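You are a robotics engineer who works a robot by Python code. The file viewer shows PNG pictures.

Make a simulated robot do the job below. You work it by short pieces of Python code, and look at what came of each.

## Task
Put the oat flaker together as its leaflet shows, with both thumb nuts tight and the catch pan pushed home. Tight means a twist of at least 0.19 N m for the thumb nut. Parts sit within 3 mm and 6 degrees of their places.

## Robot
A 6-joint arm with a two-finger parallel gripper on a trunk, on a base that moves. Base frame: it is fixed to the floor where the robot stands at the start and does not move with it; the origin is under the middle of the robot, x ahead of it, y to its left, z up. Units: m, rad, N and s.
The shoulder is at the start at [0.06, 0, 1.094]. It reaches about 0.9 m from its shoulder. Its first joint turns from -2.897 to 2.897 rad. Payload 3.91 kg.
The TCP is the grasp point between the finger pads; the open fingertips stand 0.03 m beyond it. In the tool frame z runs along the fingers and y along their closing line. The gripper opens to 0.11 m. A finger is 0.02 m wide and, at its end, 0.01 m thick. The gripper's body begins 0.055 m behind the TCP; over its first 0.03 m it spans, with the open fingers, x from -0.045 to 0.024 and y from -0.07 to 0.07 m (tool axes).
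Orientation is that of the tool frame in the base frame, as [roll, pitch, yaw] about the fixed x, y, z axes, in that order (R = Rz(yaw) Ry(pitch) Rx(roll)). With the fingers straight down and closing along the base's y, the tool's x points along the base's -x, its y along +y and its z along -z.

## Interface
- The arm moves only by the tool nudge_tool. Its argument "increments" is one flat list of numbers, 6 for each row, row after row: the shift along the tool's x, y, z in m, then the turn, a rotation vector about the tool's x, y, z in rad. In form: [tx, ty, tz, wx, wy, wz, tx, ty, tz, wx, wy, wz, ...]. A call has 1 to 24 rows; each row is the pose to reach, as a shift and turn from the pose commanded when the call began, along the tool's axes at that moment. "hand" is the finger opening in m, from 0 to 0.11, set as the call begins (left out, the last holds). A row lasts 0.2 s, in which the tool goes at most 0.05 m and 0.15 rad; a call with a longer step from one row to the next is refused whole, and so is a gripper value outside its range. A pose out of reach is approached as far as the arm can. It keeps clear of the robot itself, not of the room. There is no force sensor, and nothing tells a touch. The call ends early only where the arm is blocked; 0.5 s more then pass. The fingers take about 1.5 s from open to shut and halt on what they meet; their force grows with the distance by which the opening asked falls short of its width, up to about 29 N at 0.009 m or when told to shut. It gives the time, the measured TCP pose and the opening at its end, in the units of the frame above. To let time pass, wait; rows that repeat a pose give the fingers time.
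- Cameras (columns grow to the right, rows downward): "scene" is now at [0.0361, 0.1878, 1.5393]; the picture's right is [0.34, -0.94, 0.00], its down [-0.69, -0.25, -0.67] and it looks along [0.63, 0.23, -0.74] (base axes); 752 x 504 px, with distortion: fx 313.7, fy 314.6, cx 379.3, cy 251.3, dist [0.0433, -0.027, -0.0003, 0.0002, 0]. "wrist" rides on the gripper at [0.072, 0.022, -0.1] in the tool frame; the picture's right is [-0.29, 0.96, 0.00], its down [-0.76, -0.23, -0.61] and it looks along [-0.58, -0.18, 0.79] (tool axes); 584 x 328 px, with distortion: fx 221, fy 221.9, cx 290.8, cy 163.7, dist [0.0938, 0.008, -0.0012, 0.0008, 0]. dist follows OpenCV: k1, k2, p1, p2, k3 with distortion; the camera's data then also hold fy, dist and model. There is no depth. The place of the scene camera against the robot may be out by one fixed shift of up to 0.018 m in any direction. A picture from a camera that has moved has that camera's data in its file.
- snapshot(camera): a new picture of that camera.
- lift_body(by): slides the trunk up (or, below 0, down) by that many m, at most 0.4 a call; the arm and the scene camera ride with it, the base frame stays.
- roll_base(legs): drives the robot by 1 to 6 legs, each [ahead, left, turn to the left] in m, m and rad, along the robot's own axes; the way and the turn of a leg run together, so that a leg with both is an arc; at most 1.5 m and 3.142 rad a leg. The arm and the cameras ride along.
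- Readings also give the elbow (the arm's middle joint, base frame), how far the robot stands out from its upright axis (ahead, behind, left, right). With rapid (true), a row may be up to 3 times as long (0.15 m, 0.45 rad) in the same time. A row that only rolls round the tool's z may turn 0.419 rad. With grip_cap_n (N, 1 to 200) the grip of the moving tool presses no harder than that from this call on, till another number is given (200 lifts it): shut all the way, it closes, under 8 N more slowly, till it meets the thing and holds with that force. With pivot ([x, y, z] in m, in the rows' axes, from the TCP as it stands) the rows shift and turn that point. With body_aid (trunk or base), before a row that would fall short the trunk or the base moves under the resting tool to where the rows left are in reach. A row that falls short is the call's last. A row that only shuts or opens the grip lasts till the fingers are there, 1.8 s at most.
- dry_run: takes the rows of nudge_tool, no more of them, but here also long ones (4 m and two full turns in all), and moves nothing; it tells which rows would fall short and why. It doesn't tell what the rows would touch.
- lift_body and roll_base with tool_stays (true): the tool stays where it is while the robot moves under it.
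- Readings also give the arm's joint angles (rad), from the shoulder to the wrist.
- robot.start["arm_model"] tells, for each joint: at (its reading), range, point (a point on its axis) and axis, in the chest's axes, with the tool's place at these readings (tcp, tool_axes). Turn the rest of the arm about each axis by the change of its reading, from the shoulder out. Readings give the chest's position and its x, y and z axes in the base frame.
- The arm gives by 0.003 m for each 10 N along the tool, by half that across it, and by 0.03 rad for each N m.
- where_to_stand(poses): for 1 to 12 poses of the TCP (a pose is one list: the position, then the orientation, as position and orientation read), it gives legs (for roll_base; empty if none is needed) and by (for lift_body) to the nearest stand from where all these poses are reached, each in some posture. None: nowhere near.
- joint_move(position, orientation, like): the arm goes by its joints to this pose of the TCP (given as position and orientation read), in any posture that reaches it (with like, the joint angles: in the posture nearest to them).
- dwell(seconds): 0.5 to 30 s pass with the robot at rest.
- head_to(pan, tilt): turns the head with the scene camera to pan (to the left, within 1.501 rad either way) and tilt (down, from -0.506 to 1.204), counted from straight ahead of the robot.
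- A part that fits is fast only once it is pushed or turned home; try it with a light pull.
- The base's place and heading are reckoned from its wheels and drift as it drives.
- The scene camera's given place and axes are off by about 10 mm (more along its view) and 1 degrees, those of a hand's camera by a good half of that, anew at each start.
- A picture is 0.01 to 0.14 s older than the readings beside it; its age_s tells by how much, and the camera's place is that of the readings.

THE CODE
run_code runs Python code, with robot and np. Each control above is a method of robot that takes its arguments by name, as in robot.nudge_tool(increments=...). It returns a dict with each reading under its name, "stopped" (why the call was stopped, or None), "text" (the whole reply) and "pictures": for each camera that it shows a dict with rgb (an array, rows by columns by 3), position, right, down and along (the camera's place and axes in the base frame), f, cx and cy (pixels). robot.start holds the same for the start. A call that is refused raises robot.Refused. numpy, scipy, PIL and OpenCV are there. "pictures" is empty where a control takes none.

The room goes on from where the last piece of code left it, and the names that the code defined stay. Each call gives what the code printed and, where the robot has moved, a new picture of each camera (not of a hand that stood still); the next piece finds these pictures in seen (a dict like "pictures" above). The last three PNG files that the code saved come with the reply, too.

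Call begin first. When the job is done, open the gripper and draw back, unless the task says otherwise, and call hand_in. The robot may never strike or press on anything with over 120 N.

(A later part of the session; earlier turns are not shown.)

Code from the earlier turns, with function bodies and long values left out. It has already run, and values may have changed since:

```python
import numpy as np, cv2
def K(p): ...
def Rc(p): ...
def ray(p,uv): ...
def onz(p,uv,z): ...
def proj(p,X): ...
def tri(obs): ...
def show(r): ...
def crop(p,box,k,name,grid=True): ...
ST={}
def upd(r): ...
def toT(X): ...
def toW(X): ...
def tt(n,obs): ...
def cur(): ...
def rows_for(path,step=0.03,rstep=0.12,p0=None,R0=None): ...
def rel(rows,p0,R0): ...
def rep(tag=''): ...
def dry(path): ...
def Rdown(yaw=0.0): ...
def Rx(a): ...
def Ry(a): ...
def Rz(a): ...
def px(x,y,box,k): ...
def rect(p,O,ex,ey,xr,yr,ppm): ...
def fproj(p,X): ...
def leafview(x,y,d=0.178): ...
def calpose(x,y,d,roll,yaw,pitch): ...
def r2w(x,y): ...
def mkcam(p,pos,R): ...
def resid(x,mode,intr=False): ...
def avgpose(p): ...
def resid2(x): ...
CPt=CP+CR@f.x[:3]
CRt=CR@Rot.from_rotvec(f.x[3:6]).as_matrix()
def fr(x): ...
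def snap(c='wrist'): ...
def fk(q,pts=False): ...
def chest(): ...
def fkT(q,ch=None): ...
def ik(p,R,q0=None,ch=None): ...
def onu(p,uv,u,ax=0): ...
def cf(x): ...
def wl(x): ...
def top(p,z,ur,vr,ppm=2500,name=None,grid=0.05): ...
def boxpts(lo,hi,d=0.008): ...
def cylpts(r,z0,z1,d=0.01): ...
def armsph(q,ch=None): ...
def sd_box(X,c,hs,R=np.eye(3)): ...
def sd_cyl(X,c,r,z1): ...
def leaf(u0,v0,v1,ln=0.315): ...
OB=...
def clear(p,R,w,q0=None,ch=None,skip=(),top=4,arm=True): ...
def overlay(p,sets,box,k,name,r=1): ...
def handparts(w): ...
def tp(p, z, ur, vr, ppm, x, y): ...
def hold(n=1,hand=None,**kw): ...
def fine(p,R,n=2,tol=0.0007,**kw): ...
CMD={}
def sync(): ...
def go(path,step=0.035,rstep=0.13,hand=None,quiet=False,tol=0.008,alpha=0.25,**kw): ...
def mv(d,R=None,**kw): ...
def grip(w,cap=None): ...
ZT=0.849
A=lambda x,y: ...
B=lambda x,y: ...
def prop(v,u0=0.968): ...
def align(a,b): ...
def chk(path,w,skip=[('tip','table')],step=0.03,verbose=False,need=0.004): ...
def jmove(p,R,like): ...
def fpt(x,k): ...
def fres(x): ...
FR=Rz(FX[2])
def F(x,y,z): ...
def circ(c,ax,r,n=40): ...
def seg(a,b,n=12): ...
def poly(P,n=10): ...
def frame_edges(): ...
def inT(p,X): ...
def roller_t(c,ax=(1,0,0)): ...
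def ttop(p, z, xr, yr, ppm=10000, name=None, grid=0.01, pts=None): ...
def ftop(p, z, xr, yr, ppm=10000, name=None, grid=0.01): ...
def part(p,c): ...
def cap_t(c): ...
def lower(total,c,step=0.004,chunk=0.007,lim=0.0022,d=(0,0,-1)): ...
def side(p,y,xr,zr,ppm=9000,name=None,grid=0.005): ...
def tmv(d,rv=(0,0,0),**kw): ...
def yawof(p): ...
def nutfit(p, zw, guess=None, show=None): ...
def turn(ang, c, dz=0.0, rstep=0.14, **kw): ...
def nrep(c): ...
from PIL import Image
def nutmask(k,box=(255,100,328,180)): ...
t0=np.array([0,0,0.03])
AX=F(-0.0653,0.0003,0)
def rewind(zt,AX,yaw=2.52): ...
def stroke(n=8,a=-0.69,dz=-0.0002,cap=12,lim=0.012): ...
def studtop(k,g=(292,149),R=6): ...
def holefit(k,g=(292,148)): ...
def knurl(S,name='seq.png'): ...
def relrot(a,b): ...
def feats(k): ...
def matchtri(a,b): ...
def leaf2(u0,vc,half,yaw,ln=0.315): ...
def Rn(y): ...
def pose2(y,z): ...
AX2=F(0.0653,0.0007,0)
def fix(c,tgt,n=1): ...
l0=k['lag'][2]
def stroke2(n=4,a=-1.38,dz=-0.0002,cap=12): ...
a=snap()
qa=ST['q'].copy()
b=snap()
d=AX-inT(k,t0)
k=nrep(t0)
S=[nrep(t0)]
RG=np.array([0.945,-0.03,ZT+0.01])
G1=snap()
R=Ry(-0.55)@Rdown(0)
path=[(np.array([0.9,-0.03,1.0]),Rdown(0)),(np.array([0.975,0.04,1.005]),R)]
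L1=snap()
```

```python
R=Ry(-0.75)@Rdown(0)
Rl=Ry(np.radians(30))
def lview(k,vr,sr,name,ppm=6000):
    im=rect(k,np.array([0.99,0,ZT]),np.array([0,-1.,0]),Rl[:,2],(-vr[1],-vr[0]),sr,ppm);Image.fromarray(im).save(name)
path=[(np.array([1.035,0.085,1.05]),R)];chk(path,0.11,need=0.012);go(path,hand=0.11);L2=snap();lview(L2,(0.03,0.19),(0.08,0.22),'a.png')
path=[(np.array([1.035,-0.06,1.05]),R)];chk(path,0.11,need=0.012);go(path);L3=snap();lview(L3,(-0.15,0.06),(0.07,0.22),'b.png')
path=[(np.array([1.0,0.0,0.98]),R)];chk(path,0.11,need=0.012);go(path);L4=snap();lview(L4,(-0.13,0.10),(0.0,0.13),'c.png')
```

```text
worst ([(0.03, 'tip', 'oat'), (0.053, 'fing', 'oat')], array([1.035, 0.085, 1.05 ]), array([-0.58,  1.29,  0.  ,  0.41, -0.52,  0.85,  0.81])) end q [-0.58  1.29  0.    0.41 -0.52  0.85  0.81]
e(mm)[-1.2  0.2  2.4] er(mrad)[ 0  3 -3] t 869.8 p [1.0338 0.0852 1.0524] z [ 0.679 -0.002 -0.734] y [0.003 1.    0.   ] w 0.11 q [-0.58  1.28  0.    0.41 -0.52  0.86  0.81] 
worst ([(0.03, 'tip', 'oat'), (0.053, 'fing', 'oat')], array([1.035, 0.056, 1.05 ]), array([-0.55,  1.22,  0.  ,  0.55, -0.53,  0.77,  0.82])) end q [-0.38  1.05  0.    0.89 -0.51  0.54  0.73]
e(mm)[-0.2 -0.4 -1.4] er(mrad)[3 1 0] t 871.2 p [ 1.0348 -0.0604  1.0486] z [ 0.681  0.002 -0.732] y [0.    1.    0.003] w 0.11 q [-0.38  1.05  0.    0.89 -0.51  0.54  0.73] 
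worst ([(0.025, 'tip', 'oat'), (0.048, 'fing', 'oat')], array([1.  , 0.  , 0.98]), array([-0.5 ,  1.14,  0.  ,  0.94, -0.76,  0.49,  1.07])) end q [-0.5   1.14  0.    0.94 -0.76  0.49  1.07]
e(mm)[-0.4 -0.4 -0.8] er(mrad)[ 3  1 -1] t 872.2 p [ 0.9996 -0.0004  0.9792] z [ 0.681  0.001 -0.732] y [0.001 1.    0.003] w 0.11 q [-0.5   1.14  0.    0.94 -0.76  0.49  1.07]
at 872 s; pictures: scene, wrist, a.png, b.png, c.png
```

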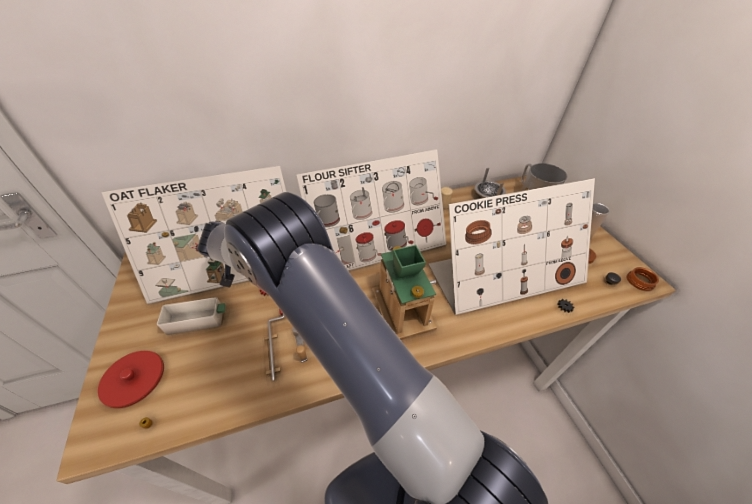

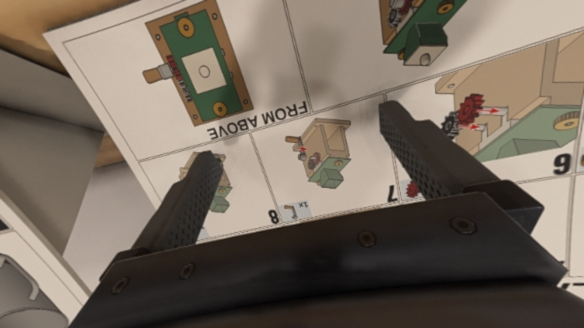

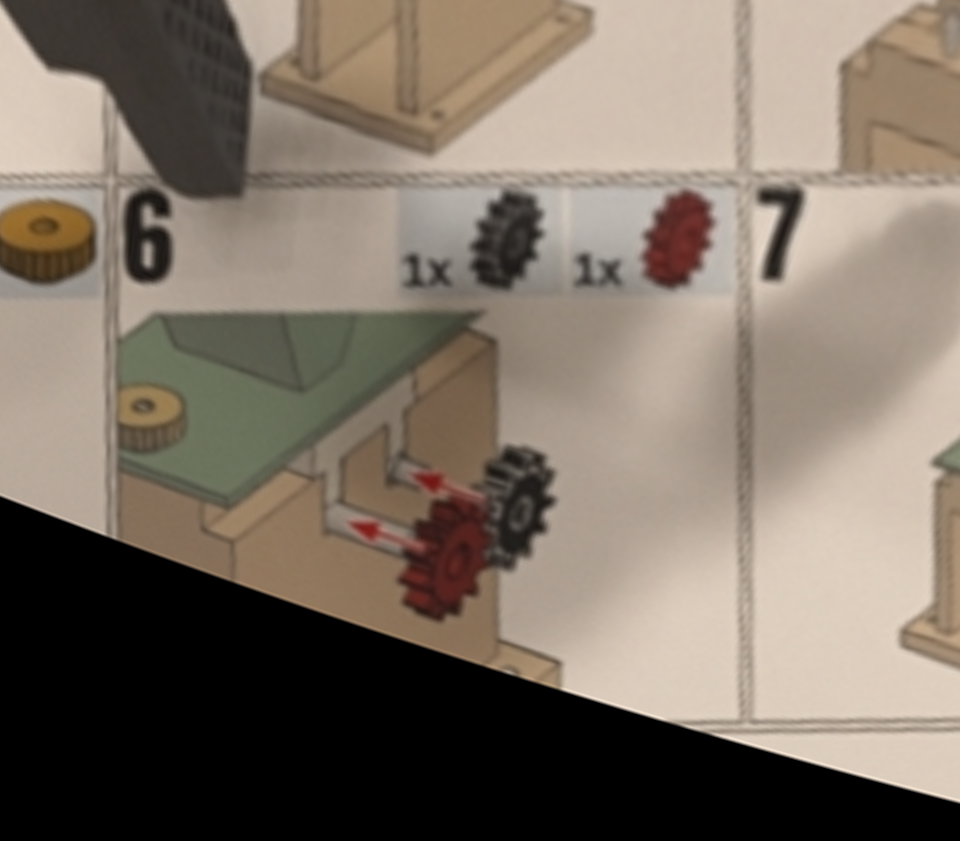

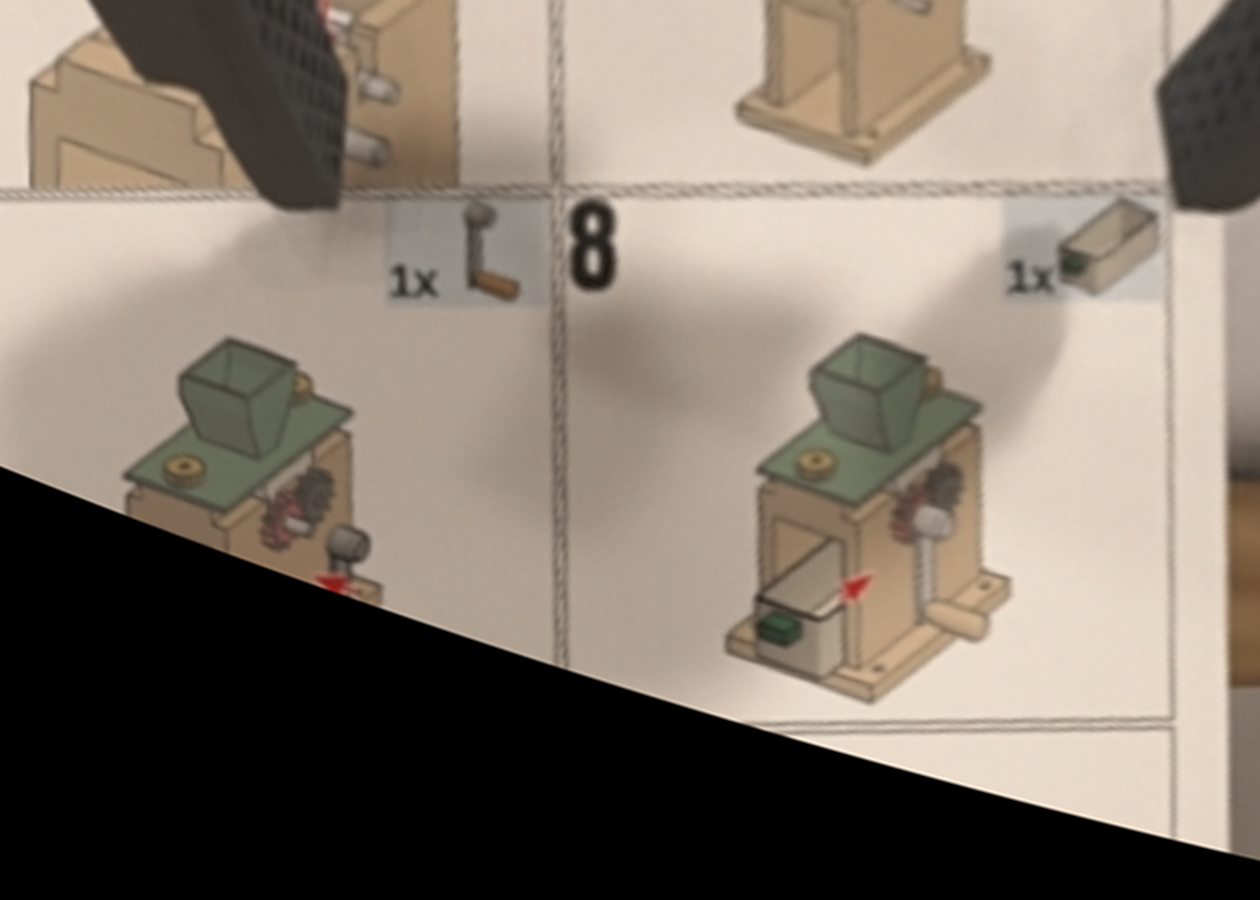

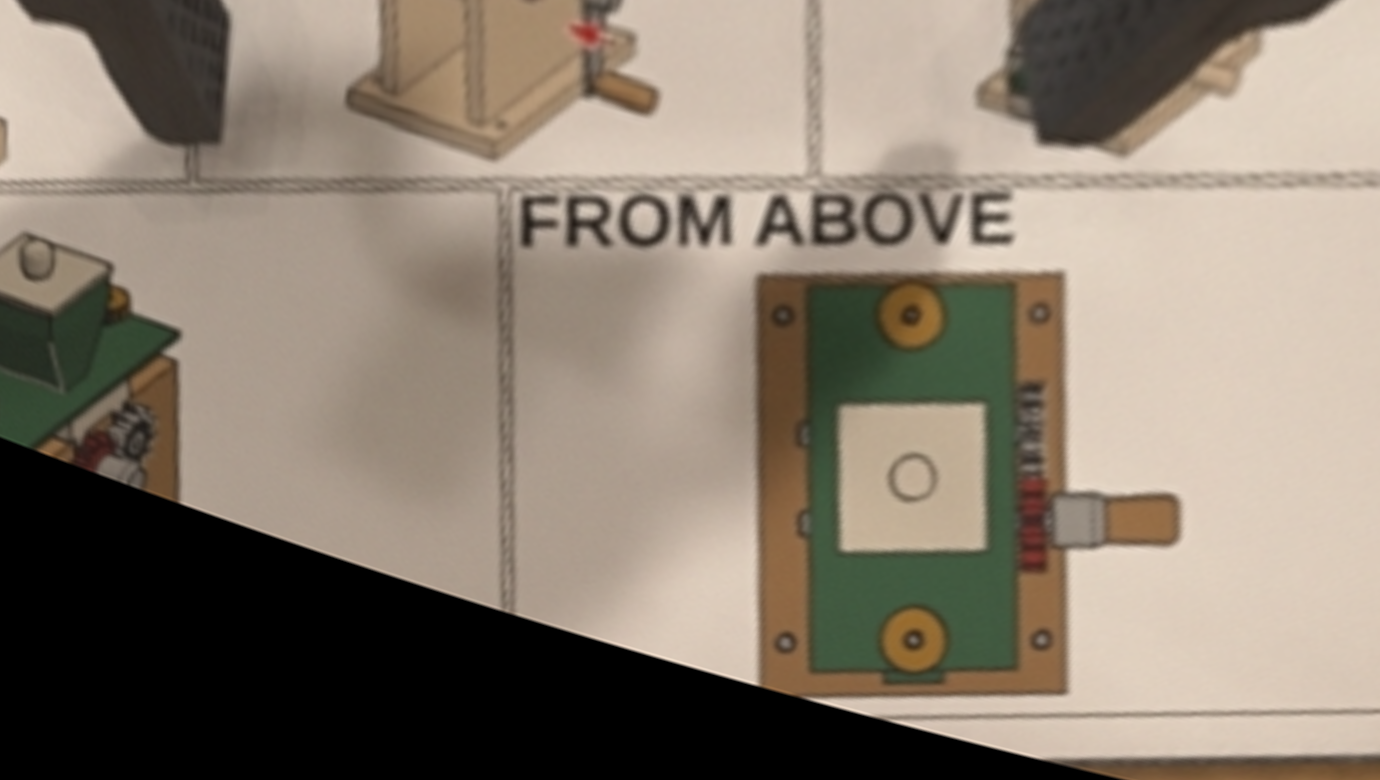

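```python
print(robot.start['arm_model'])
def Rmount(th,ph):
    z=np.array([np.sin(th)*np.cos(ph),np.cos(th),-np.sin(th)*np.sin(ph)]);x=np.array([np.cos(th)*np.cos(ph),-np.sin(th),-np.cos(th)*np.sin(ph)])
    return FR@np.c_[x,np.cross(z,x),z]
def gpt(th,h=0.005,cl=0.0012):
    # gear centre in tool: straight above the low fingertip corner
    up=-np.array([-np.sin(th),0,np.cos(th)]);return np.array([-0.01,0,0.029])+up*(h-cl)
for nm,x in (('black',0.018),('red',-0.018)):
  for th in (0.7,0.8,0.9,1.0):
    for ph in (0,0.26,0.52,0.79,1.05,1.3):
        R=Rmount(th,ph);out=[]
        for y in (-0.048,-0.062 if x>0 else -0.08):
            p=F(x,y,0.9655)-R@gpt(th)
            out.append(clear(p,R,0.05,skip=[('tip','frame'),('fing','frame')],top=1,arm=False)[0][0])
        qs=[ik(p,R,np.array(q0),None) for q0 in ([0.6,0.8,0,1.7,1,1,-1.5],[0.6,0.8,0,1.7,1,1,1.5],[0.6,0.8,0,1.7,-2,-1,1.5])]
        qs=[q.round(2).tolist() for q,e in qs if e<1e-4]
        print(nm,th,ph,out,qs[:1])
```

```text
{'at': [0.21974, 0.29514, 0.0, 1.40551, 0.0, 1.44094, -0.21956], 'range': [[-2.86234, 2.86234], [-1.46608, 2.05949], [0.0, 0.0], [0.03491, 2.6529], [-2.86234, 2.86234], [-2.00713, 2.00713], [-3.00197, 3.00197]], 'point': [[0.0595, -0.0003, -0.1654], [0.0595, -0.0003, 0.0002], [0.0904, -0.0073, 0.1047], [0.1346, -0.0172, 0.3572], [0.2349, -0.0396, 0.3136], [0.456, -0.089, 0.2841], [0.4561, -0.0889, 0.2141]], 'axis': [[0.0005, 0.0003, -1.0], [0.2179, 0.976, 0.0004], [0.0, 0.0, 0.0], [0.2179, 0.976, 0.0004], [0.9678, -0.216, -0.1291], [0.2179, 0.976, 0.0003], [0.0005, 0.0002, -1.0]], 'slides': [False, False, False, False, False, False, False], 'tcp': [0.4562, -0.0889, 0.0791], 'tool_axes': [[-1.0, 0.0, -0.0005], [0.0, 1.0, 0.0002], [0.0005, 0.0002, -1.0]]}
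black 0.7 0 [(-0.004, 'cam', 'cookie'), (-0.004, 'body', 'cookie')] [[0.84, 1.26, 0.0, 1.43, 1.45, 1.63, 2.01]]
black 0.7 0.26 [(-0.002, 'cam', 'cookie'), (-0.002, 'body', 'cookie')] [[0.83, 1.17, 0.0, 1.47, 1.37, 1.49, 2.27]]
black 0.7 0.52 [(-0.004, 'cam', 'cookie'), (-0.004, 'cam', 'cookie')] [[0.81, 1.1, 0.0, 1.47, 1.25, 1.39, 2.56]]
black 0.7 0.79 [(-0.004, 'cam', 'cookie'), (-0.004, 'cam', 'cookie')] [[0.77, 1.05, 0.0, 1.42, 1.1, 1.34, 2.9]]
black 0.7 1.05 [(-0.004, 'cam', 'cookie'), (-0.004, 'body', 'cookie')] [[0.73, 1.04, 0.0, 1.35, -2.21, -1.35, 0.09]]
black 0.7 1.3 [(-0.004, 'body', 'cookie'), (-0.004, 'body', 'cookie')] [[0.69, 1.05, 0.0, 1.25, 0.79, 1.42, -2.75]]
black 0.8 0 [(-0.004, 'cam', 'cookie'), (-0.004, 'cam', 'cookie')] [[0.84, 1.24, 0.0, 1.52, 1.54, 1.59, 1.95]]
black 0.8 0.26 [(-0.003, 'cam', 'cookie'), (-0.003, 'cam', 'cookie')] [[0.83, 1.14, 0.0, 1.56, 1.45, 1.42, 2.21]]
black 0.8 0.52 [(0.002, 'cam', 'cookie'), (0.002, 'cam', 'cookie')] [[0.81, 1.05, 0.0, 1.55, 1.32, 1.3, 2.51]]
black 0.8 0.79 [(0.004, 'cam', 'cookie'), (0.004, 'cam', 'cookie')] [[0.77, 0.99, 0.0, 1.51, 1.13, 1.23, 2.87]]
black 0.8 1.05 [(-0.002, 'body', 'cookie'), (-0.003, 'body', 'cookie')] [[0.72, 0.97, 0.0, 1.42, -2.21, -1.24, 0.08]]
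black 0.8 1.3 [(-0.004, 'body', 'cookie'), (-0.004, 'body', 'cookie')] [[0.67, 0.99, 0.0, 1.31, 0.76, 1.32, -2.73]]
black 0.9 0 [(-0.002, 'cam', 'cookie'), (-0.003, 'body', 'cookie')] [[0.84, 1.23, 0.0, 1.6, 1.63, 1.55, 1.89]]
black 0.9 0.26 [(0.011, 'cam', 'cookie'), (0.011, 'cam', 'cookie')] [[0.83, 1.1, 0.0, 1.64, 1.54, 1.36, 2.14]]
black 0.9 0.52 [(0.017, 'cam', 'cookie'), (0.017, 'cam', 'cookie')] [[0.8, 1.0, 0.0, 1.64, 1.4, 1.21, 2.45]]
black 0.9 0.79 [(0.015, 'body', 'cookie'), (0.014, 'body', 'cookie')] [[0.76, 0.94, 0.0, 1.59, 1.18, 1.12, 2.83]]
black 0.9 1.05 [(0.002, 'body', 'cookie'), (-0.004, 'body', 'cookie')] [[0.7, 0.91, 0.0, 1.49, -2.2, -1.12, 0.09]]
black 0.9 1.3 [(-0.004, 'body', 'cookie'), (-0.004, 'body', 'cookie')] [[0.65, 0.93, 0.0, 1.37, 0.73, 1.21, -2.71]]
black 1.0 0 [(0.01, 'cam', 'cookie'), (0.003, 'body', 'cookie')] [[0.84, 1.21, 0.0, 1.68, 1.73, 1.53, 1.82]]
black 1.0 0.26 [(0.015, 'tip', 'hopper'), (0.022, 'body', 'cookie')] [[0.83, 1.08, 0.0, 1.72, 1.65, 1.31, 2.06]]
black 1.0 0.52 [(0.017, 'body', 'frame'), (0.03, 'tip', 'hopper')] [[0.79, 0.96, 0.0, 1.72, 1.5, 1.12, 2.38]]
black 1.0 0.79 [(0.017, 'body', 'frame'), (0.022, 'body', 'cookie')] [[0.74, 0.88, 0.0, 1.66, 1.24, 1.0, 2.79]]
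black 1.0 1.05 [(0.01, 'body', 'cookie'), (0.003, 'body', 'cookie')] [[0.68, 0.86, 0.0, 1.56, -2.2, -1.0, 0.09]]
black 1.0 1.3 [(-0.002, 'body', 'cookie'), (-0.004, 'body', 'cookie')] [[0.63, 0.88, 0.0, 1.42, 0.69, 1.11, -2.68]]
red 0.7 0 [(0.003, 'cam', 'cookie'), (0.004, 'cam', 'cookie')] [[0.92, 1.25, 0.0, 1.47, 1.37, 1.66, 1.98]]
red 0.7 0.26 [(0.014, 'cam', 'cookie'), (0.014, 'cam', 'cookie')] [[0.91, 1.16, 0.0, 1.5, 1.3, 1.53, 2.24]]
red 0.7 0.52 [(0.016, 'tip', 'hopper'), (0.018, 'cam', 'cookie')] [[0.89, 1.09, 0.0, 1.51, 1.19, 1.42, 2.52]]
red 0.7 0.79 [(0.019, 'tip', 'hopper'), (0.02, 'cam', 'cookie')] [[0.85, 1.03, 0.0, 1.47, 1.05, 1.37, 2.85]]
red 0.7 1.05 [(0.013, 'body', 'cookie'), (0.012, 'fing', 'cookie')] [[0.81, 1.01, 0.0, 1.4, -2.25, -1.37, 0.03]]
red 0.7 1.3 [(-0.002, 'body', 'cookie'), (-0.002, 'body', 'cookie')] [[0.76, 1.02, 0.0, 1.31, 0.75, 1.43, -2.81]]
red 0.8 0 [(0.014, 'tip', 'hopper'), (0.016, 'fing', 'cookie')] [[0.93, 1.24, 0.0, 1.55, 1.45, 1.62, 1.93]]
red 0.8 0.26 [(0.015, 'tip', 'hopper'), (0.023, 'fing', 'cookie')] [[0.92, 1.13, 0.0, 1.59, 1.37, 1.46, 2.18]]
red 0.8 0.52 [(0.016, 'tip', 'hopper'), (0.031, 'fing', 'cookie')] [[0.9, 1.04, 0.0, 1.59, 1.25, 1.33, 2.47]]
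red 0.8 0.79 [(0.019, 'tip', 'hopper'), (0.023, 'fing', 'cookie')] [[0.85, 0.97, 0.0, 1.55, 1.08, 1.26, 2.82]]
red 0.8 1.05 [(0.021, 'body', 'cookie'), (0.015, 'fing', 'cookie')] [[0.8, 0.95, 0.0, 1.48, -2.24, -1.26, 0.02]]
red 0.8 1.3 [(0.004, 'body', 'cookie'), (0.004, 'body', 'cookie')] [[0.75, 0.96, 0.0, 1.37, 0.73, 1.33, -2.8]]
red 0.9 0 [(0.014, 'tip', 'hopper'), (0.019, 'fing', 'cookie')] [[0.94, 1.22, 0.0, 1.63, 1.54, 1.58, 1.87]]
red 0.9 0.26 [(0.015, 'tip', 'hopper'), (0.026, 'fing', 'cookie')] [[0.93, 1.1, 0.0, 1.67, 1.46, 1.4, 2.11]]
red 0.9 0.52 [(0.016, 'tip', 'hopper'), (0.033, 'fing', 'cookie')] [[0.9, 0.99, 0.0, 1.68, 1.33, 1.24, 2.41]]
red 0.9 0.79 [(0.019, 'tip', 'hopper'), (0.026, 'fing', 'cookie')] [[0.84, 0.92, 0.0, 1.63, 1.13, 1.15, 2.78]]
red 0.9 1.05 [(0.024, 'tip', 'hopper'), (0.019, 'fing', 'cookie')] [[0.78, 0.89, 0.0, 1.55, -2.24, -1.14, 0.02]]
red 0.9 1.3 [(0.011, 'body', 'cookie'), (0.01, 'body', 'cookie')] [[0.73, 0.9, 0.0, 1.43, 0.7, 1.22, -2.78]]
red 1.0 0 [(0.014, 'tip', 'hopper'), (0.023, 'fing', 'cookie')] [[0.94, 1.21, 0.0, 1.7, 1.63, 1.56, 1.8]]
red 1.0 0.26 [(0.015, 'tip', 'hopper'), (0.029, 'fing', 'cookie')] [[0.93, 1.07, 0.0, 1.76, 1.56, 1.35, 2.04]]
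red 1.0 0.52 [(0.016, 'tip', 'hopper'), (0.035, 'tip', 'cookie')] [[0.89, 0.95, 0.0, 1.76, 1.42, 1.16, 2.35]]
red 1.0 0.79 [(0.019, 'tip', 'hopper'), (0.029, 'fing', 'cookie')] [[0.83, 0.87, 0.0, 1.71, 1.19, 1.04, 2.74]]
red 1.0 1.05 [(0.023, 'tip', 'hopper'), (0.022, 'fing', 'cookie')] [[0.77, 0.83, 0.0, 1.61, -2.22, -1.03, 0.02]]
red 1.0 1.3 [(0.018, 'body', 'cookie'), (0.015, 'body', 'cookie')] [[0.7, 0.85, 0.0, 1.49, 0.67, 1.12, -2.75]]
at 872 s; pictures: none, as the robot has not moved
```

```python
BG=np.array([0.645,-0.812,ZT+0.01])
path=[(np.array([0.92,-0.02,1.06]),Ry(-0.3)@Rdown(0)),(np.array([0.72,-0.2,1.14]),Rdown(0)),(np.array([0.66,-0.5,1.14]),Rdown(-0.3)),(np.array([0.62,-0.78,1.08]),Rdown(-0.6)),(np.array([0.63,-0.80,0.94]),Rdown(-0.6))]
chk(path,0.06,need=0.02);go(path,hand=0.06);K1=snap()
top(K1,ZT+0.01,(0.61,0.68),(-0.847,-0.777),12000,'a.png')
path=[(np.array([0.635,-0.82,0.94]),Rdown(-0.6)),(np.array([0.635,-0.82,0.94]),Rdown(1.0))];chk(path,0.06,need=0.015);go(path);K2=snap()
top(K2,ZT+0.01,(0.61,0.68),(-0.847,-0.777),12000,'b.png')
```

```text
worst ([(0.053, 'tip', 'oat'), (0.074, 'fing', 'oat')], array([ 0.98 , -0.005,  1.   ]), array([-0.49,  1.07,  0.  ,  0.96, -0.53,  0.59,  0.86])) end q [ 1.05  1.11  0.    0.96  0.    1.07 -0.45]
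e(mm)[ 1.7  0.2 -0.2] er(mrad)[-5  1  0] t 881.5 p [ 0.6317 -0.7998  0.9398] z [-0.001 -0.005 -1.   ] y [ 0.565  0.825 -0.005] w 0.0601 q [ 1.04  1.11  0.    0.96 -0.    1.07 -0.44] 
worst ([(0.056, 'tip', 'cookie'), (0.064, 'fing', 'cookie')], array([ 0.635, -0.82 ,  0.94 ]), array([ 1.06,  1.16,  0.  ,  0.86, -0.  ,  1.13, -2.06])) end q [ 1.06  1.16  0.    0.86 -0.    1.13 -2.06]
e(mm)[-0.6  0.1  2.2] er(mrad)[-4 -2  4] t 884.7 p [ 0.6344 -0.8199  0.9422] z [ 0.002 -0.004 -1.   ] y [-0.843  0.537 -0.004] w 0.0601 q [ 1.06  1.16  0.    0.86  0.    1.13 -2.06]
at 885 s; pictures: scene, wrist, a.png, b.png
```

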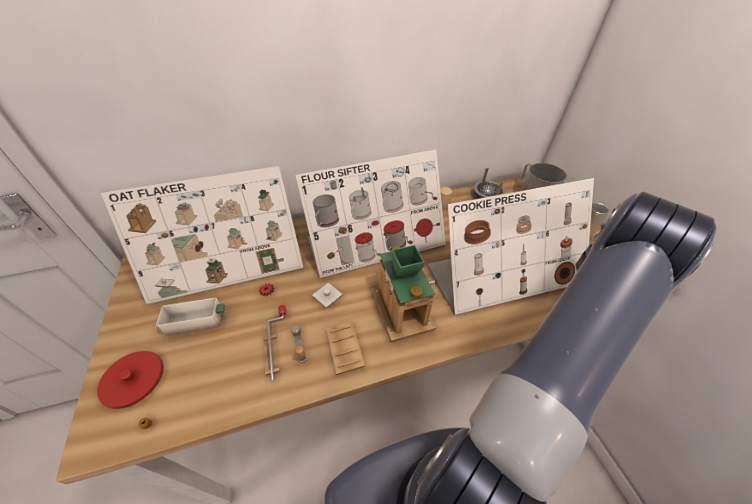

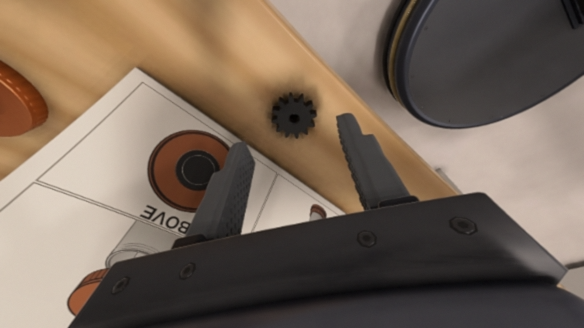

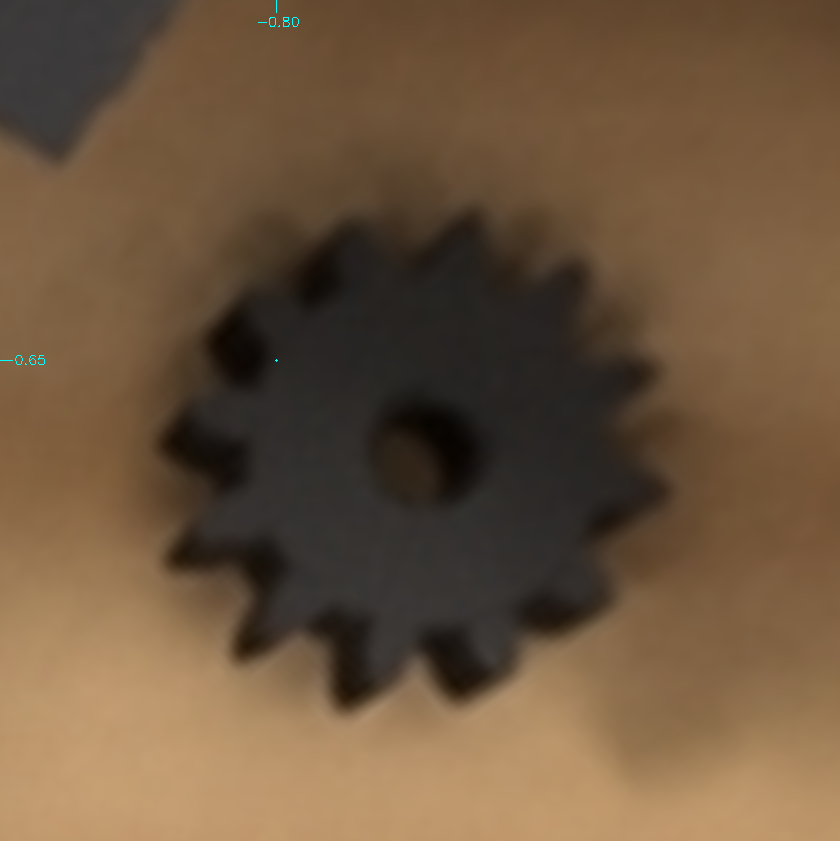

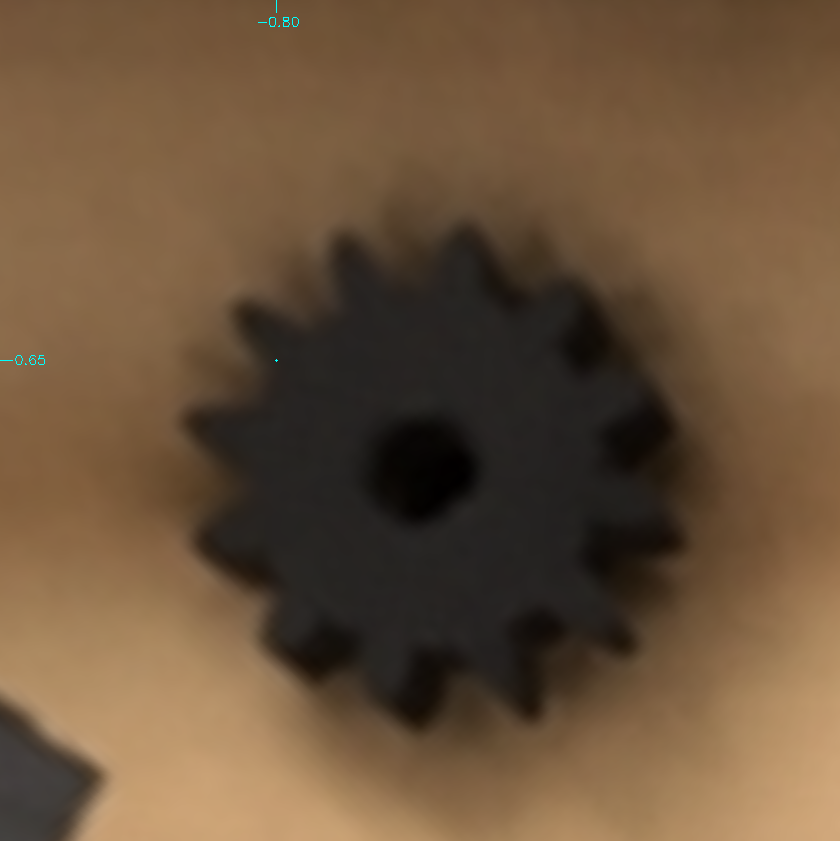

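```python
BG=np.array([0.6413,-0.8123,0.855]);thB=0.92
RB=Rdown(np.radians(-146.2))@Ry(thB);gB=gpt(thB);pB=BG-RB@gB;print(gB,RB[:,2])
hi=np.array([0.60,-0.82,1.02])
path=[(hi,Rdown(1.0)),(hi,Rdown(-0.8)),(hi,Rdown(np.radians(-146.2))),(pB+[0,0,0.09],RB),(pB+[0,0,0.025],RB)]
chk(path,0.052,need=0.012);print(clear(pB,RB,0.052,q0=np.array([1.3,1.2,0,1.2,1,1,1.5])))
go(path,hand=0.052);k=snap();K3=k
def gearpts(c,R,ph,rb=0.0048,rt=0.0205,rr=0.015):
    # outline in plane spanned by R[:,0],R[:,1]; tooth at angle ph
    P=[]
    for i in range(12):
        a=ph+i*np.pi/6
        for da,r in ((-0.155,rr),(-0.085,0.018),(-0.03,rt),(0.03,rt),(0.085,0.018),(0.155,rr)): P.append([r*np.cos(a+da),r*np.sin(a+da)])
    P+=[[rb*np.cos(a),rb*np.sin(a)] for a in np.arange(0,6.28,0.35)]
    return c+np.array(P)@R[:,:2].T
def ov(k,Ps,box,K,name,gain=1.0,cols=((0,255,255),(255,255,0),(0,255,0),(255,0,255))):
    x0,y0,x1,y1=box;im=np.clip(255*(crop(k,box,K,None).astype(float)/255)**(1/gain),0,255).astype(np.uint8).copy()
    for P,c in zip(Ps,cols):
        for u,v in fproj(k,P): cv2.circle(im,(int(round((u-x0+.5)*K)),int(round((v-y0+.5)*K))),1,c,-1)
    if name: Image.fromarray(im).save(name)
    return im
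uv=fproj(k,BG)[0];print(uv);b=(int(uv[0])-50,int(uv[1])-45,int(uv[0])+50,int(uv[1])+45)
ov(k,[gearpts(BG+[0,0,0.005],np.eye(3),np.radians(-11.2))],b,9,'a.png',gain=1.8)
```

```text
[-0.007   0.      0.0267] [ 0.6611  0.4426 -0.6058]
worst ([(0.041, 'fing', 'table'), (0.049, 'tip', 'cookie')], array([ 0.627, -0.822,  0.902]), array([1.33, 1.48, 0.  , 0.57, 0.85, 1.53, 0.99])) end q [1.33 1.48 0.   0.57 0.85 1.53 0.99]
([(0.002, 'tip', 'table'), (0.016, 'fing', 'table'), (0.025, 'body', 'table'), (0.037, 'tip', 'cookie')], array([1.33, 1.53, 0.  , 0.53, 0.85, 1.52, 0.98]), np.float64(0.0))
e(mm)[0.7 0.9 0.7] er(mrad)[ 4 -6  1] t 893.9 p [ 0.6279 -0.8208  0.9024] z [ 0.664  0.445 -0.6  ] y [ 0.557 -0.831  0.   ] w 0.0518 q [1.32 1.48 0.   0.56 0.85 1.54 1.  ] 
[302.047  161.8307]
at 894 s; pictures: scene, wrist, a.png
```

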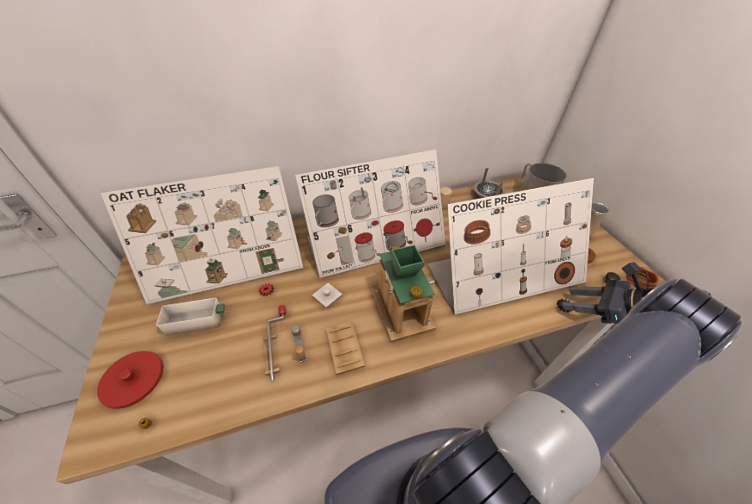

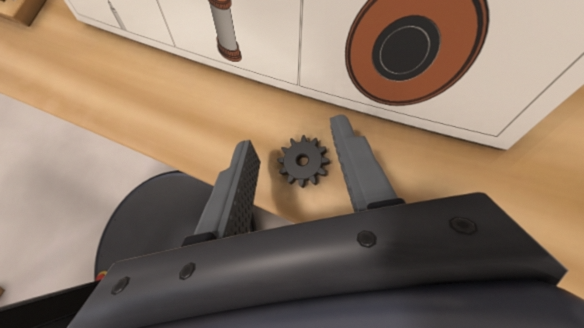

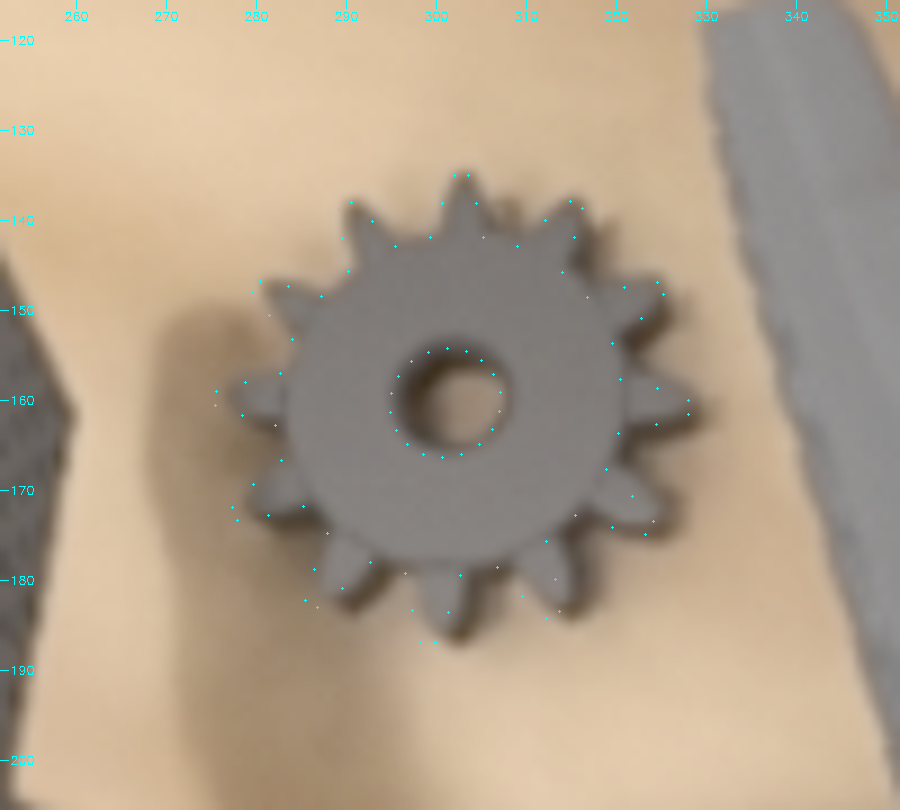

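```python
BGt=onz(k,(302.1,159.8),0.860);print(BGt);BG=BGt-[0,0,0.005]
RB=Rdown(np.radians(-143.8))@Ry(thB)
go((CMD['p']+CMD['R']@gB-RB@gB,RB),alpha=0,quiet=True)
d=fix(gB,BG+[0,0,0.012]);mv(d,step=0.007,quiet=True);d=fix(gB,BG+[0,0,0.005]);mv(d,step=0.005,quiet=True)
for i in range(6):
    k=snap();print(((inT(k,gB)-BG)*1000).round(1),'lag',((k['tp']-CMD['p'])*1000).round(1))
    if i==0:l0=(k['tp']-CMD['p'])[2]
    if (k['tp']-CMD['p'])[2]-l0>0.0017:break
    mv([0,0,-0.0018],quiet=True)
k=snap();print(((inT(k,gB)-BG)*1000).round(1),'lag',((k['tp']-CMD['p'])*1000).round(1))
ov(k,[gearpts(BG+[0,0,0.005],np.eye(3),np.radians(-8.8))],(235,100,355,200),8,'a.png',gain=1.8)
```

```text
[ 0.6419 -0.8131  0.86  ]
[0.7 0.  4.8] lag [0.5 0.3 0.6]
[ 0.4 -1.   4.1] lag [ 0.3 -0.7  1.7]
[ 0.2 -0.9  1.9] lag [ 0.1 -0.6  1.3]
[ 0.8 -1.2  0.1] lag [ 0.7 -1.   1.4]
[ 0.7 -1.7 -0.6] lag [ 0.6 -1.4  2.4]
[ 0.7 -1.7 -0.6] lag [ 0.6 -1.4  2.4]
at 898 s; pictures: scene, wrist, a.png
```

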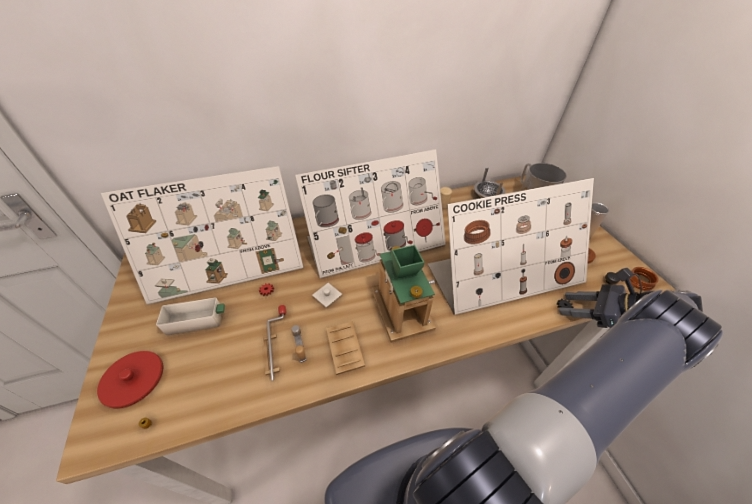

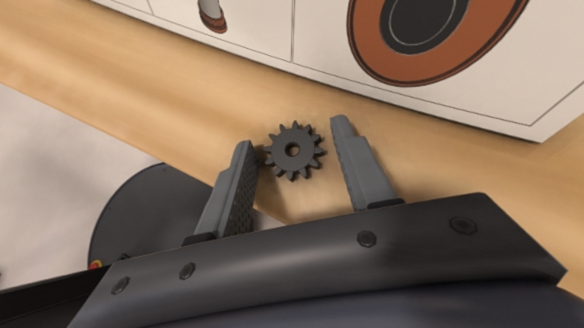

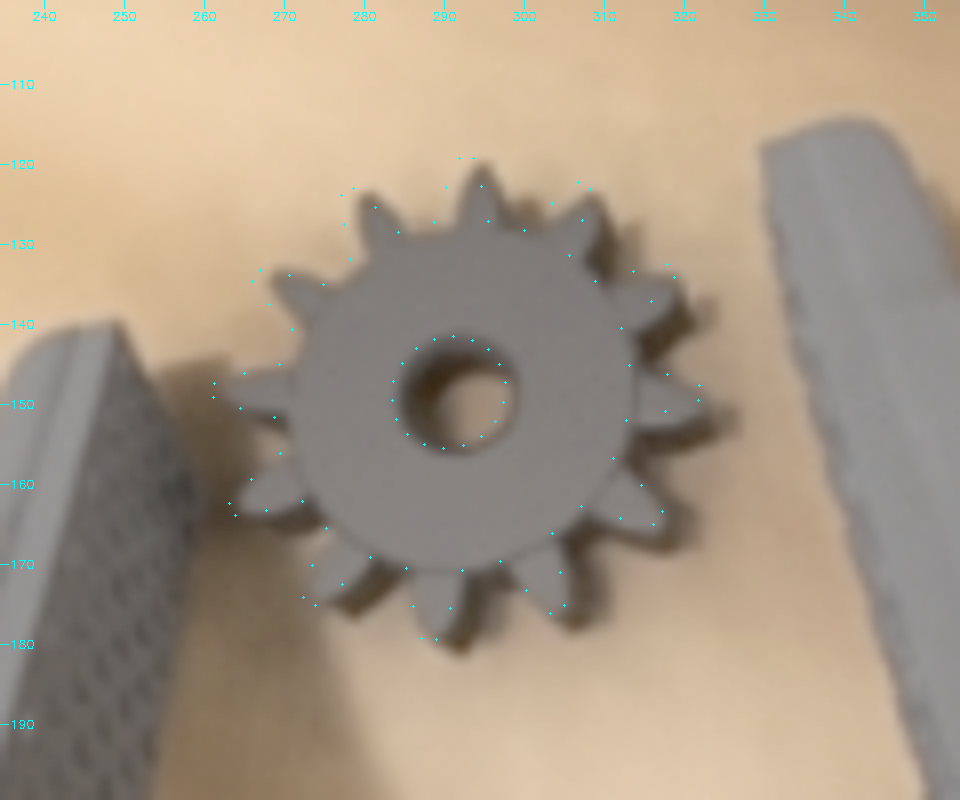

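```python
mv([-0.0003,0.0006,0.0018],quiet=True);k=snap();print(((inT(k,gB)-BG)*1000).round(1))
grip(0.0,cap=200);k=snap();K4=k;print(((inT(k,gB)-BG)*1000).round(1))
ov(k,[gearpts(BG+[0,0,0.005],np.eye(3),np.radians(-8.8))],(245,105,345,195),9,'a.png',gain=1.8)
mv([0,0,0.03],step=0.01);k=snap();K5=k
ov(k,[gearpts(inT(k,K4['tR'].T@(BG+[0,0,0.005]-K4['tp'])),k['tR']@K4['tR'].T,np.radians(-8.8))],(245,105,345,195),9,'b.png',gain=1.8)
```

```text
[-0.2 -0.2  0.1]
grip 0.0389 None
[0.1 0.1 0.2]
e(mm)[-0.3  0.6  1.8] er(mrad)[ 1  3 -4] t 900.7 p [ 0.6278 -0.822   0.9074] z [ 0.642  0.468 -0.607] y [ 0.587 -0.809 -0.003] w 0.0389 q [1.32 1.5  0.   0.51 0.83 1.58 1.  ]
at 901 s; pictures: scene, wrist, a.png, b.png
```

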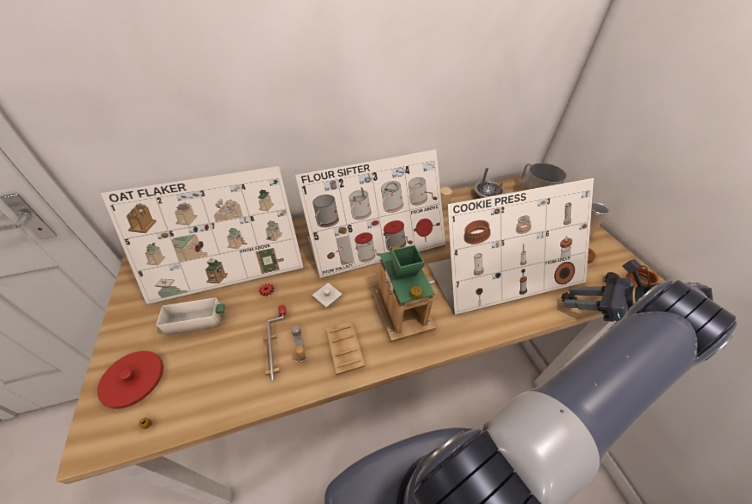

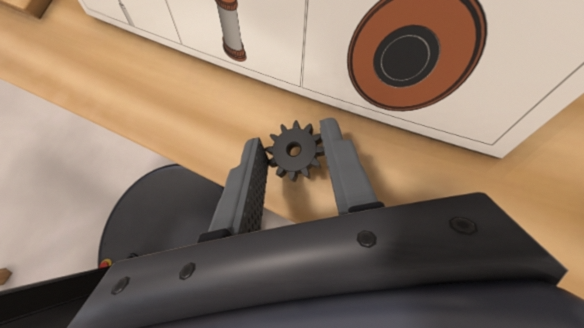

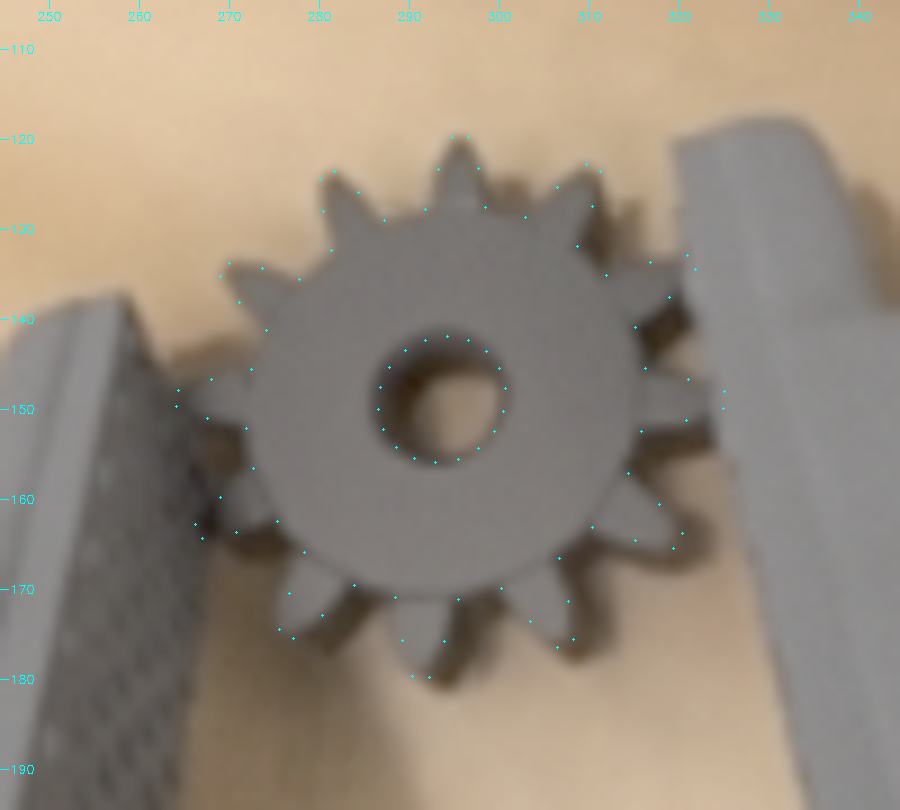

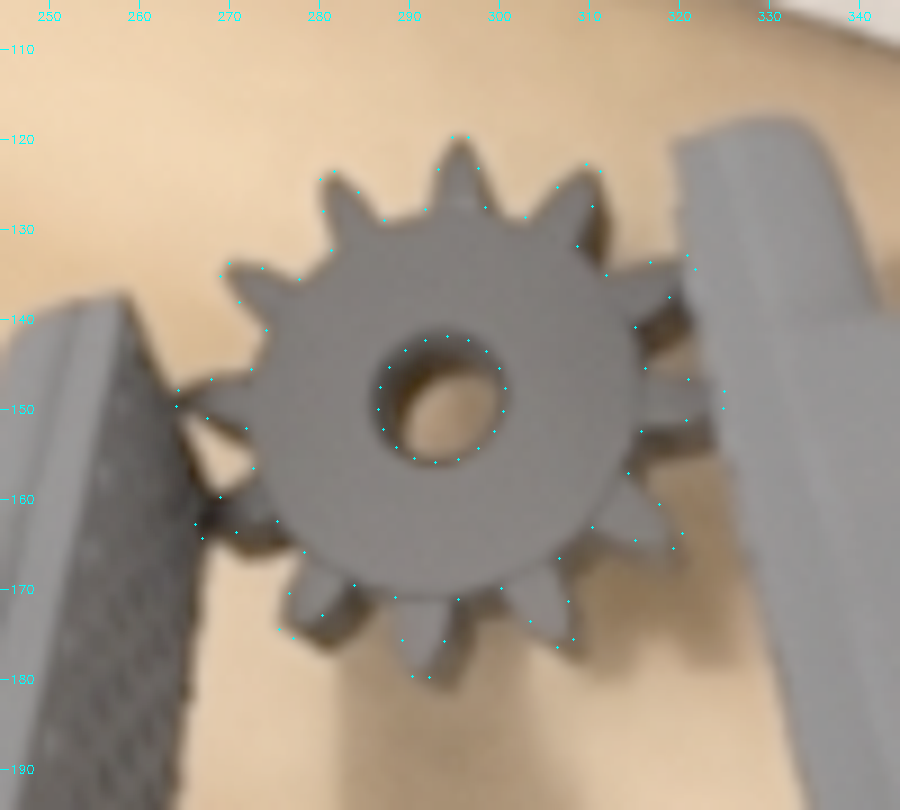

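```python
def sd_cyl(X,c,ax,r,h):
    d=X-c;a=d@ax;rr=np.linalg.norm(d-np.outer(a,ax),axis=1)-r;aa=abs(a)-h
    return np.minimum(np.maximum(rr,aa),0)+np.hypot(np.maximum(rr,0),np.maximum(aa,0))
OB['dshaft']=lambda X:sd_cyl(X,F(-0.018,-0.057,0.9655),FR[:,1],0.005,0.015)
cT=mkcam(K5,CPt,CRt)
topB=K4['tR'].T@(BG+[0,0,0.005]-K4['tp']);aB=K4['tR'].T@[0,0,-1.];print(topB,aB,np.arctan2(-aB[0],aB[2]))
r_=ray(cT,(293.4,148.6));topB=CPt+r_*((topB-CPt)@aB)/(r_@aB);print(topB)
GRt=K4['tR'].T@Rz(np.radians(-8.8))  # gear axes in tool: tooth on x
inB=topB+0.010*aB
RM=Rmount(0.92,0.28);RM=align(RM@aB,FR[:,1])@RM
def mp(x,y,z,R,c): return (F(x,y,z)-R@c,R)
path=[(np.array([0.60,-0.80,0.98]),CMD['R']),(np.array([0.60,-0.60,1.0]),RM),(mp(0.018,-0.085,0.9655,RM,inB)[0]+[-0.07,0,0.03],RM),mp(0.018,-0.085,0.9655,RM,inB)]
chk(path,0.039,need=0.003);print(clear(*mp(0.018,-0.043,0.9655,RM,inB),0.039,top=6))
for t in np.linspace(0,1,4):
    p=path[2][0]*(1-t)+path[3][0]*t;X=p+(gearpts(inB,GRt,0)@RM.T);print(min((round(f(X).min(),3),o) for o,f in OB.items()))
```

```text
[-0.0032  0.      0.0236] [-0.795   0.0035  0.6065] 0.9190850743340161
[-0.0031  0.      0.0238]
Traceback (most recent call last):
  File "code152", line 13, in <module>
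    chk(path,0.039,need=0.003);print(clear(*mp(0.018,-0.043,0.9655,RM,inB),0.039,top=6))
    ~~~^^^^^^^^^^^^^^^^^^^^^^^
  File "code61", line 6, in chk
    c,q2,e=clear(p,R,w,skip=skip,top=2,q0=q)
           ~~~~~^^^^^^^^^^^^^^^^^^^^^^^^^^^^
  File "code31", line 48, in clear
    out.append((round(float(f(X).min()),3),n,o))
                            ~^^^
  File "code31", line 36, in <lambda>
    'can':lambda X:sd_cyl(X,CAN,0.064,0.982),'barrel':lambda X:sd_cyl(X,(0.865,-1.065),0.03,0.975),
                   ~~~~~~^^^^^^^^^^^^^^^^^^^
TypeError: sd_cyl() missing 1 required positional argument: 'h'
at 901 s; pictures: none, as the robot has not moved
```

```python
sd_axcyl=sd_cyl
def sd_cyl(X,c,r,zt):
    rr=np.hypot(X[:,0]-c[0],X[:,1]-c[1])-r;aa=X[:,2]-zt
    return np.minimum(np.maximum(rr,aa),0)+np.hypot(np.maximum(rr,0),np.maximum(aa,0))
OB['dshaft']=lambda X:sd_axcyl(X,F(-0.018,-0.057,0.9655),FR[:,1],0.005,0.015)
path=[(np.array([0.60,-0.80,0.98]),CMD['R']),(np.array([0.60,-0.60,1.0]),RM),(mp(0.018,-0.085,0.9655,RM,inB)[0]+[-0.07,0,0.03],RM),mp(0.018,-0.085,0.9655,RM,inB)]
chk(path,0.039,need=0.003);print(clear(*mp(0.018,-0.043,0.9655,RM,inB),0.039,top=6,q0=np.array([.8,1,0,1.6,1.5,1.3,2.2])))
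for t in np.linspace(0,1,4):
    p=path[2][0]*(1-t)+path[3][0]*t;X=p+(gearpts(inB,GRt,0)@RM.T);print(min((round(f(X).min(),3),o) for o,f in OB.items()))
```

```text
worst ([(0.002, 'fing', 'cookie'), (0.013, 'tip', 'cookie')], array([ 0.769, -0.492,  0.97 ]), array([0.87, 1.11, 0.  , 1.59, 1.51, 1.36, 2.2 ])) end q [0.87 1.11 0.   1.59 1.51 1.36 2.2 ]
Traceback (most recent call last):
  File "code153", line 7, in <module>
    chk(path,0.039,need=0.003);print(clear(*mp(0.018,-0.043,0.9655,RM,inB),0.039,top=6,q0=np.array([.8,1,0,1.6,1.5,1.3,2.2])))
    ~~~^^^^^^^^^^^^^^^^^^^^^^^
  File "code61", line 13, in chk
    if fail or worst[0][0][0]<need: raise RuntimeError('check failed')
                                    ^^^^^^^^^^^^^^^^^^^^^^^^^^^^^^^^^^
RuntimeError: check failed
at 901 s; pictures: none, as the robot has not moved
```

```python
wp=[mp(-0.07,-0.085,0.985,RM,inB),mp(-0.005,-0.081,0.9655,RM,inB),mp(0.012,-0.078,0.9655,RM,inB),mp(0.018,-0.066,0.9655,RM,inB)]
path=[(np.array([0.60,-0.80,0.98]),CMD['R']),(np.array([0.60,-0.60,1.0]),RM)]+wp
chk(path,0.039,need=0.004);print(clear(*mp(0.018,-0.043,0.9655,RM,inB),0.039,top=6,q0=np.array([.8,1,0,1.6,1.5,1.3,2.2])))
for p,R in rows_for(wp[1:],0.006,0.1,*wp[0]):
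    X=p+(gearpts(inB,GRt,0)@RM.T);print(min((round(float(f(X).min()),3),o) for o,f in OB.items()),end=' ')
go(path[:3]);M0=snap();go(wp[1],step=0.015);M1=snap()
def shaftpts():
    P=[]
    for x,y,r in ((0.018,-0.054,0.0038),(0.018,-0.044,0.0038),(-0.018,-0.071,0.0048),(-0.018,-0.042,0.0048)):
        P+=[F(x+r*np.cos(a),y,0.9655+r*np.sin(a)) for a in np.arange(0,6.28,0.4)]
    return np.array(P)
ov(M0,[shaftpts()],(200,20,400,200),6,'a.png',gain=1.3);ov(M1,[shaftpts()],(220,70,370,200),8,'b.png',gain=1.3)
```

```text
worst ([(0.01, 'fing', 'cookie'), (0.02, 'cam', 'cookie')], array([ 0.763, -0.485,  0.97 ]), array([0.87, 1.1 , 0.  , 1.62, 1.51, 1.36, 2.17])) end q [0.84 1.1  0.   1.64 1.54 1.34 2.16]
([(0.001, 'tip', 'frame'), (0.005, 'fing', 'dshaft'), (0.013, 'tip', 'dshaft'), (0.014, 'cam', 'cookie'), (0.015, 'fing', 'frame'), (0.017, 'tip', 'hopper')], array([0.8 , 1.08, 0.  , 1.7 , 1.59, 1.33, 2.12]), np.float64(0.0))
(0.028, 'dshaft') (0.023, 'dshaft') (0.018, 'dshaft') (0.014, 'dshaft') (0.012, 'dshaft') (0.011, 'dshaft') (0.011, 'dshaft') (0.01, 'dshaft') (0.01, 'dshaft') (0.01, 'dshaft') (0.009, 'dshaft') (0.009, 'dshaft') (0.008, 'dshaft') (0.007, 'dshaft') (0.008, 'dshaft') (0.007, 'dshaft') (0.009, 'dshaft') (0.011, 'dshaft') e(mm)[-0.9  2.2  0.6] er(mrad)[0 0 3] t 905.4 p [ 0.6799 -0.4891  0.9903] z [ 0.766  0.605 -0.218] y [-0.277  0.004 -0.961] w 0.0389 q [1.05 1.01 0.   1.78 1.36 1.41 2.09] 
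e(mm)[ 1.2 -0.3  0.8] er(mrad)[ 0  1 -1] t 906.7 p [ 0.747 -0.488  0.971] z [ 0.768  0.602 -0.218] y [-0.277  0.006 -0.961] w 0.0389 q [0.91 1.09 0.   1.65 1.48 1.37 2.16]
at 907 s; pictures: scene, wrist, a.png, b.png
```

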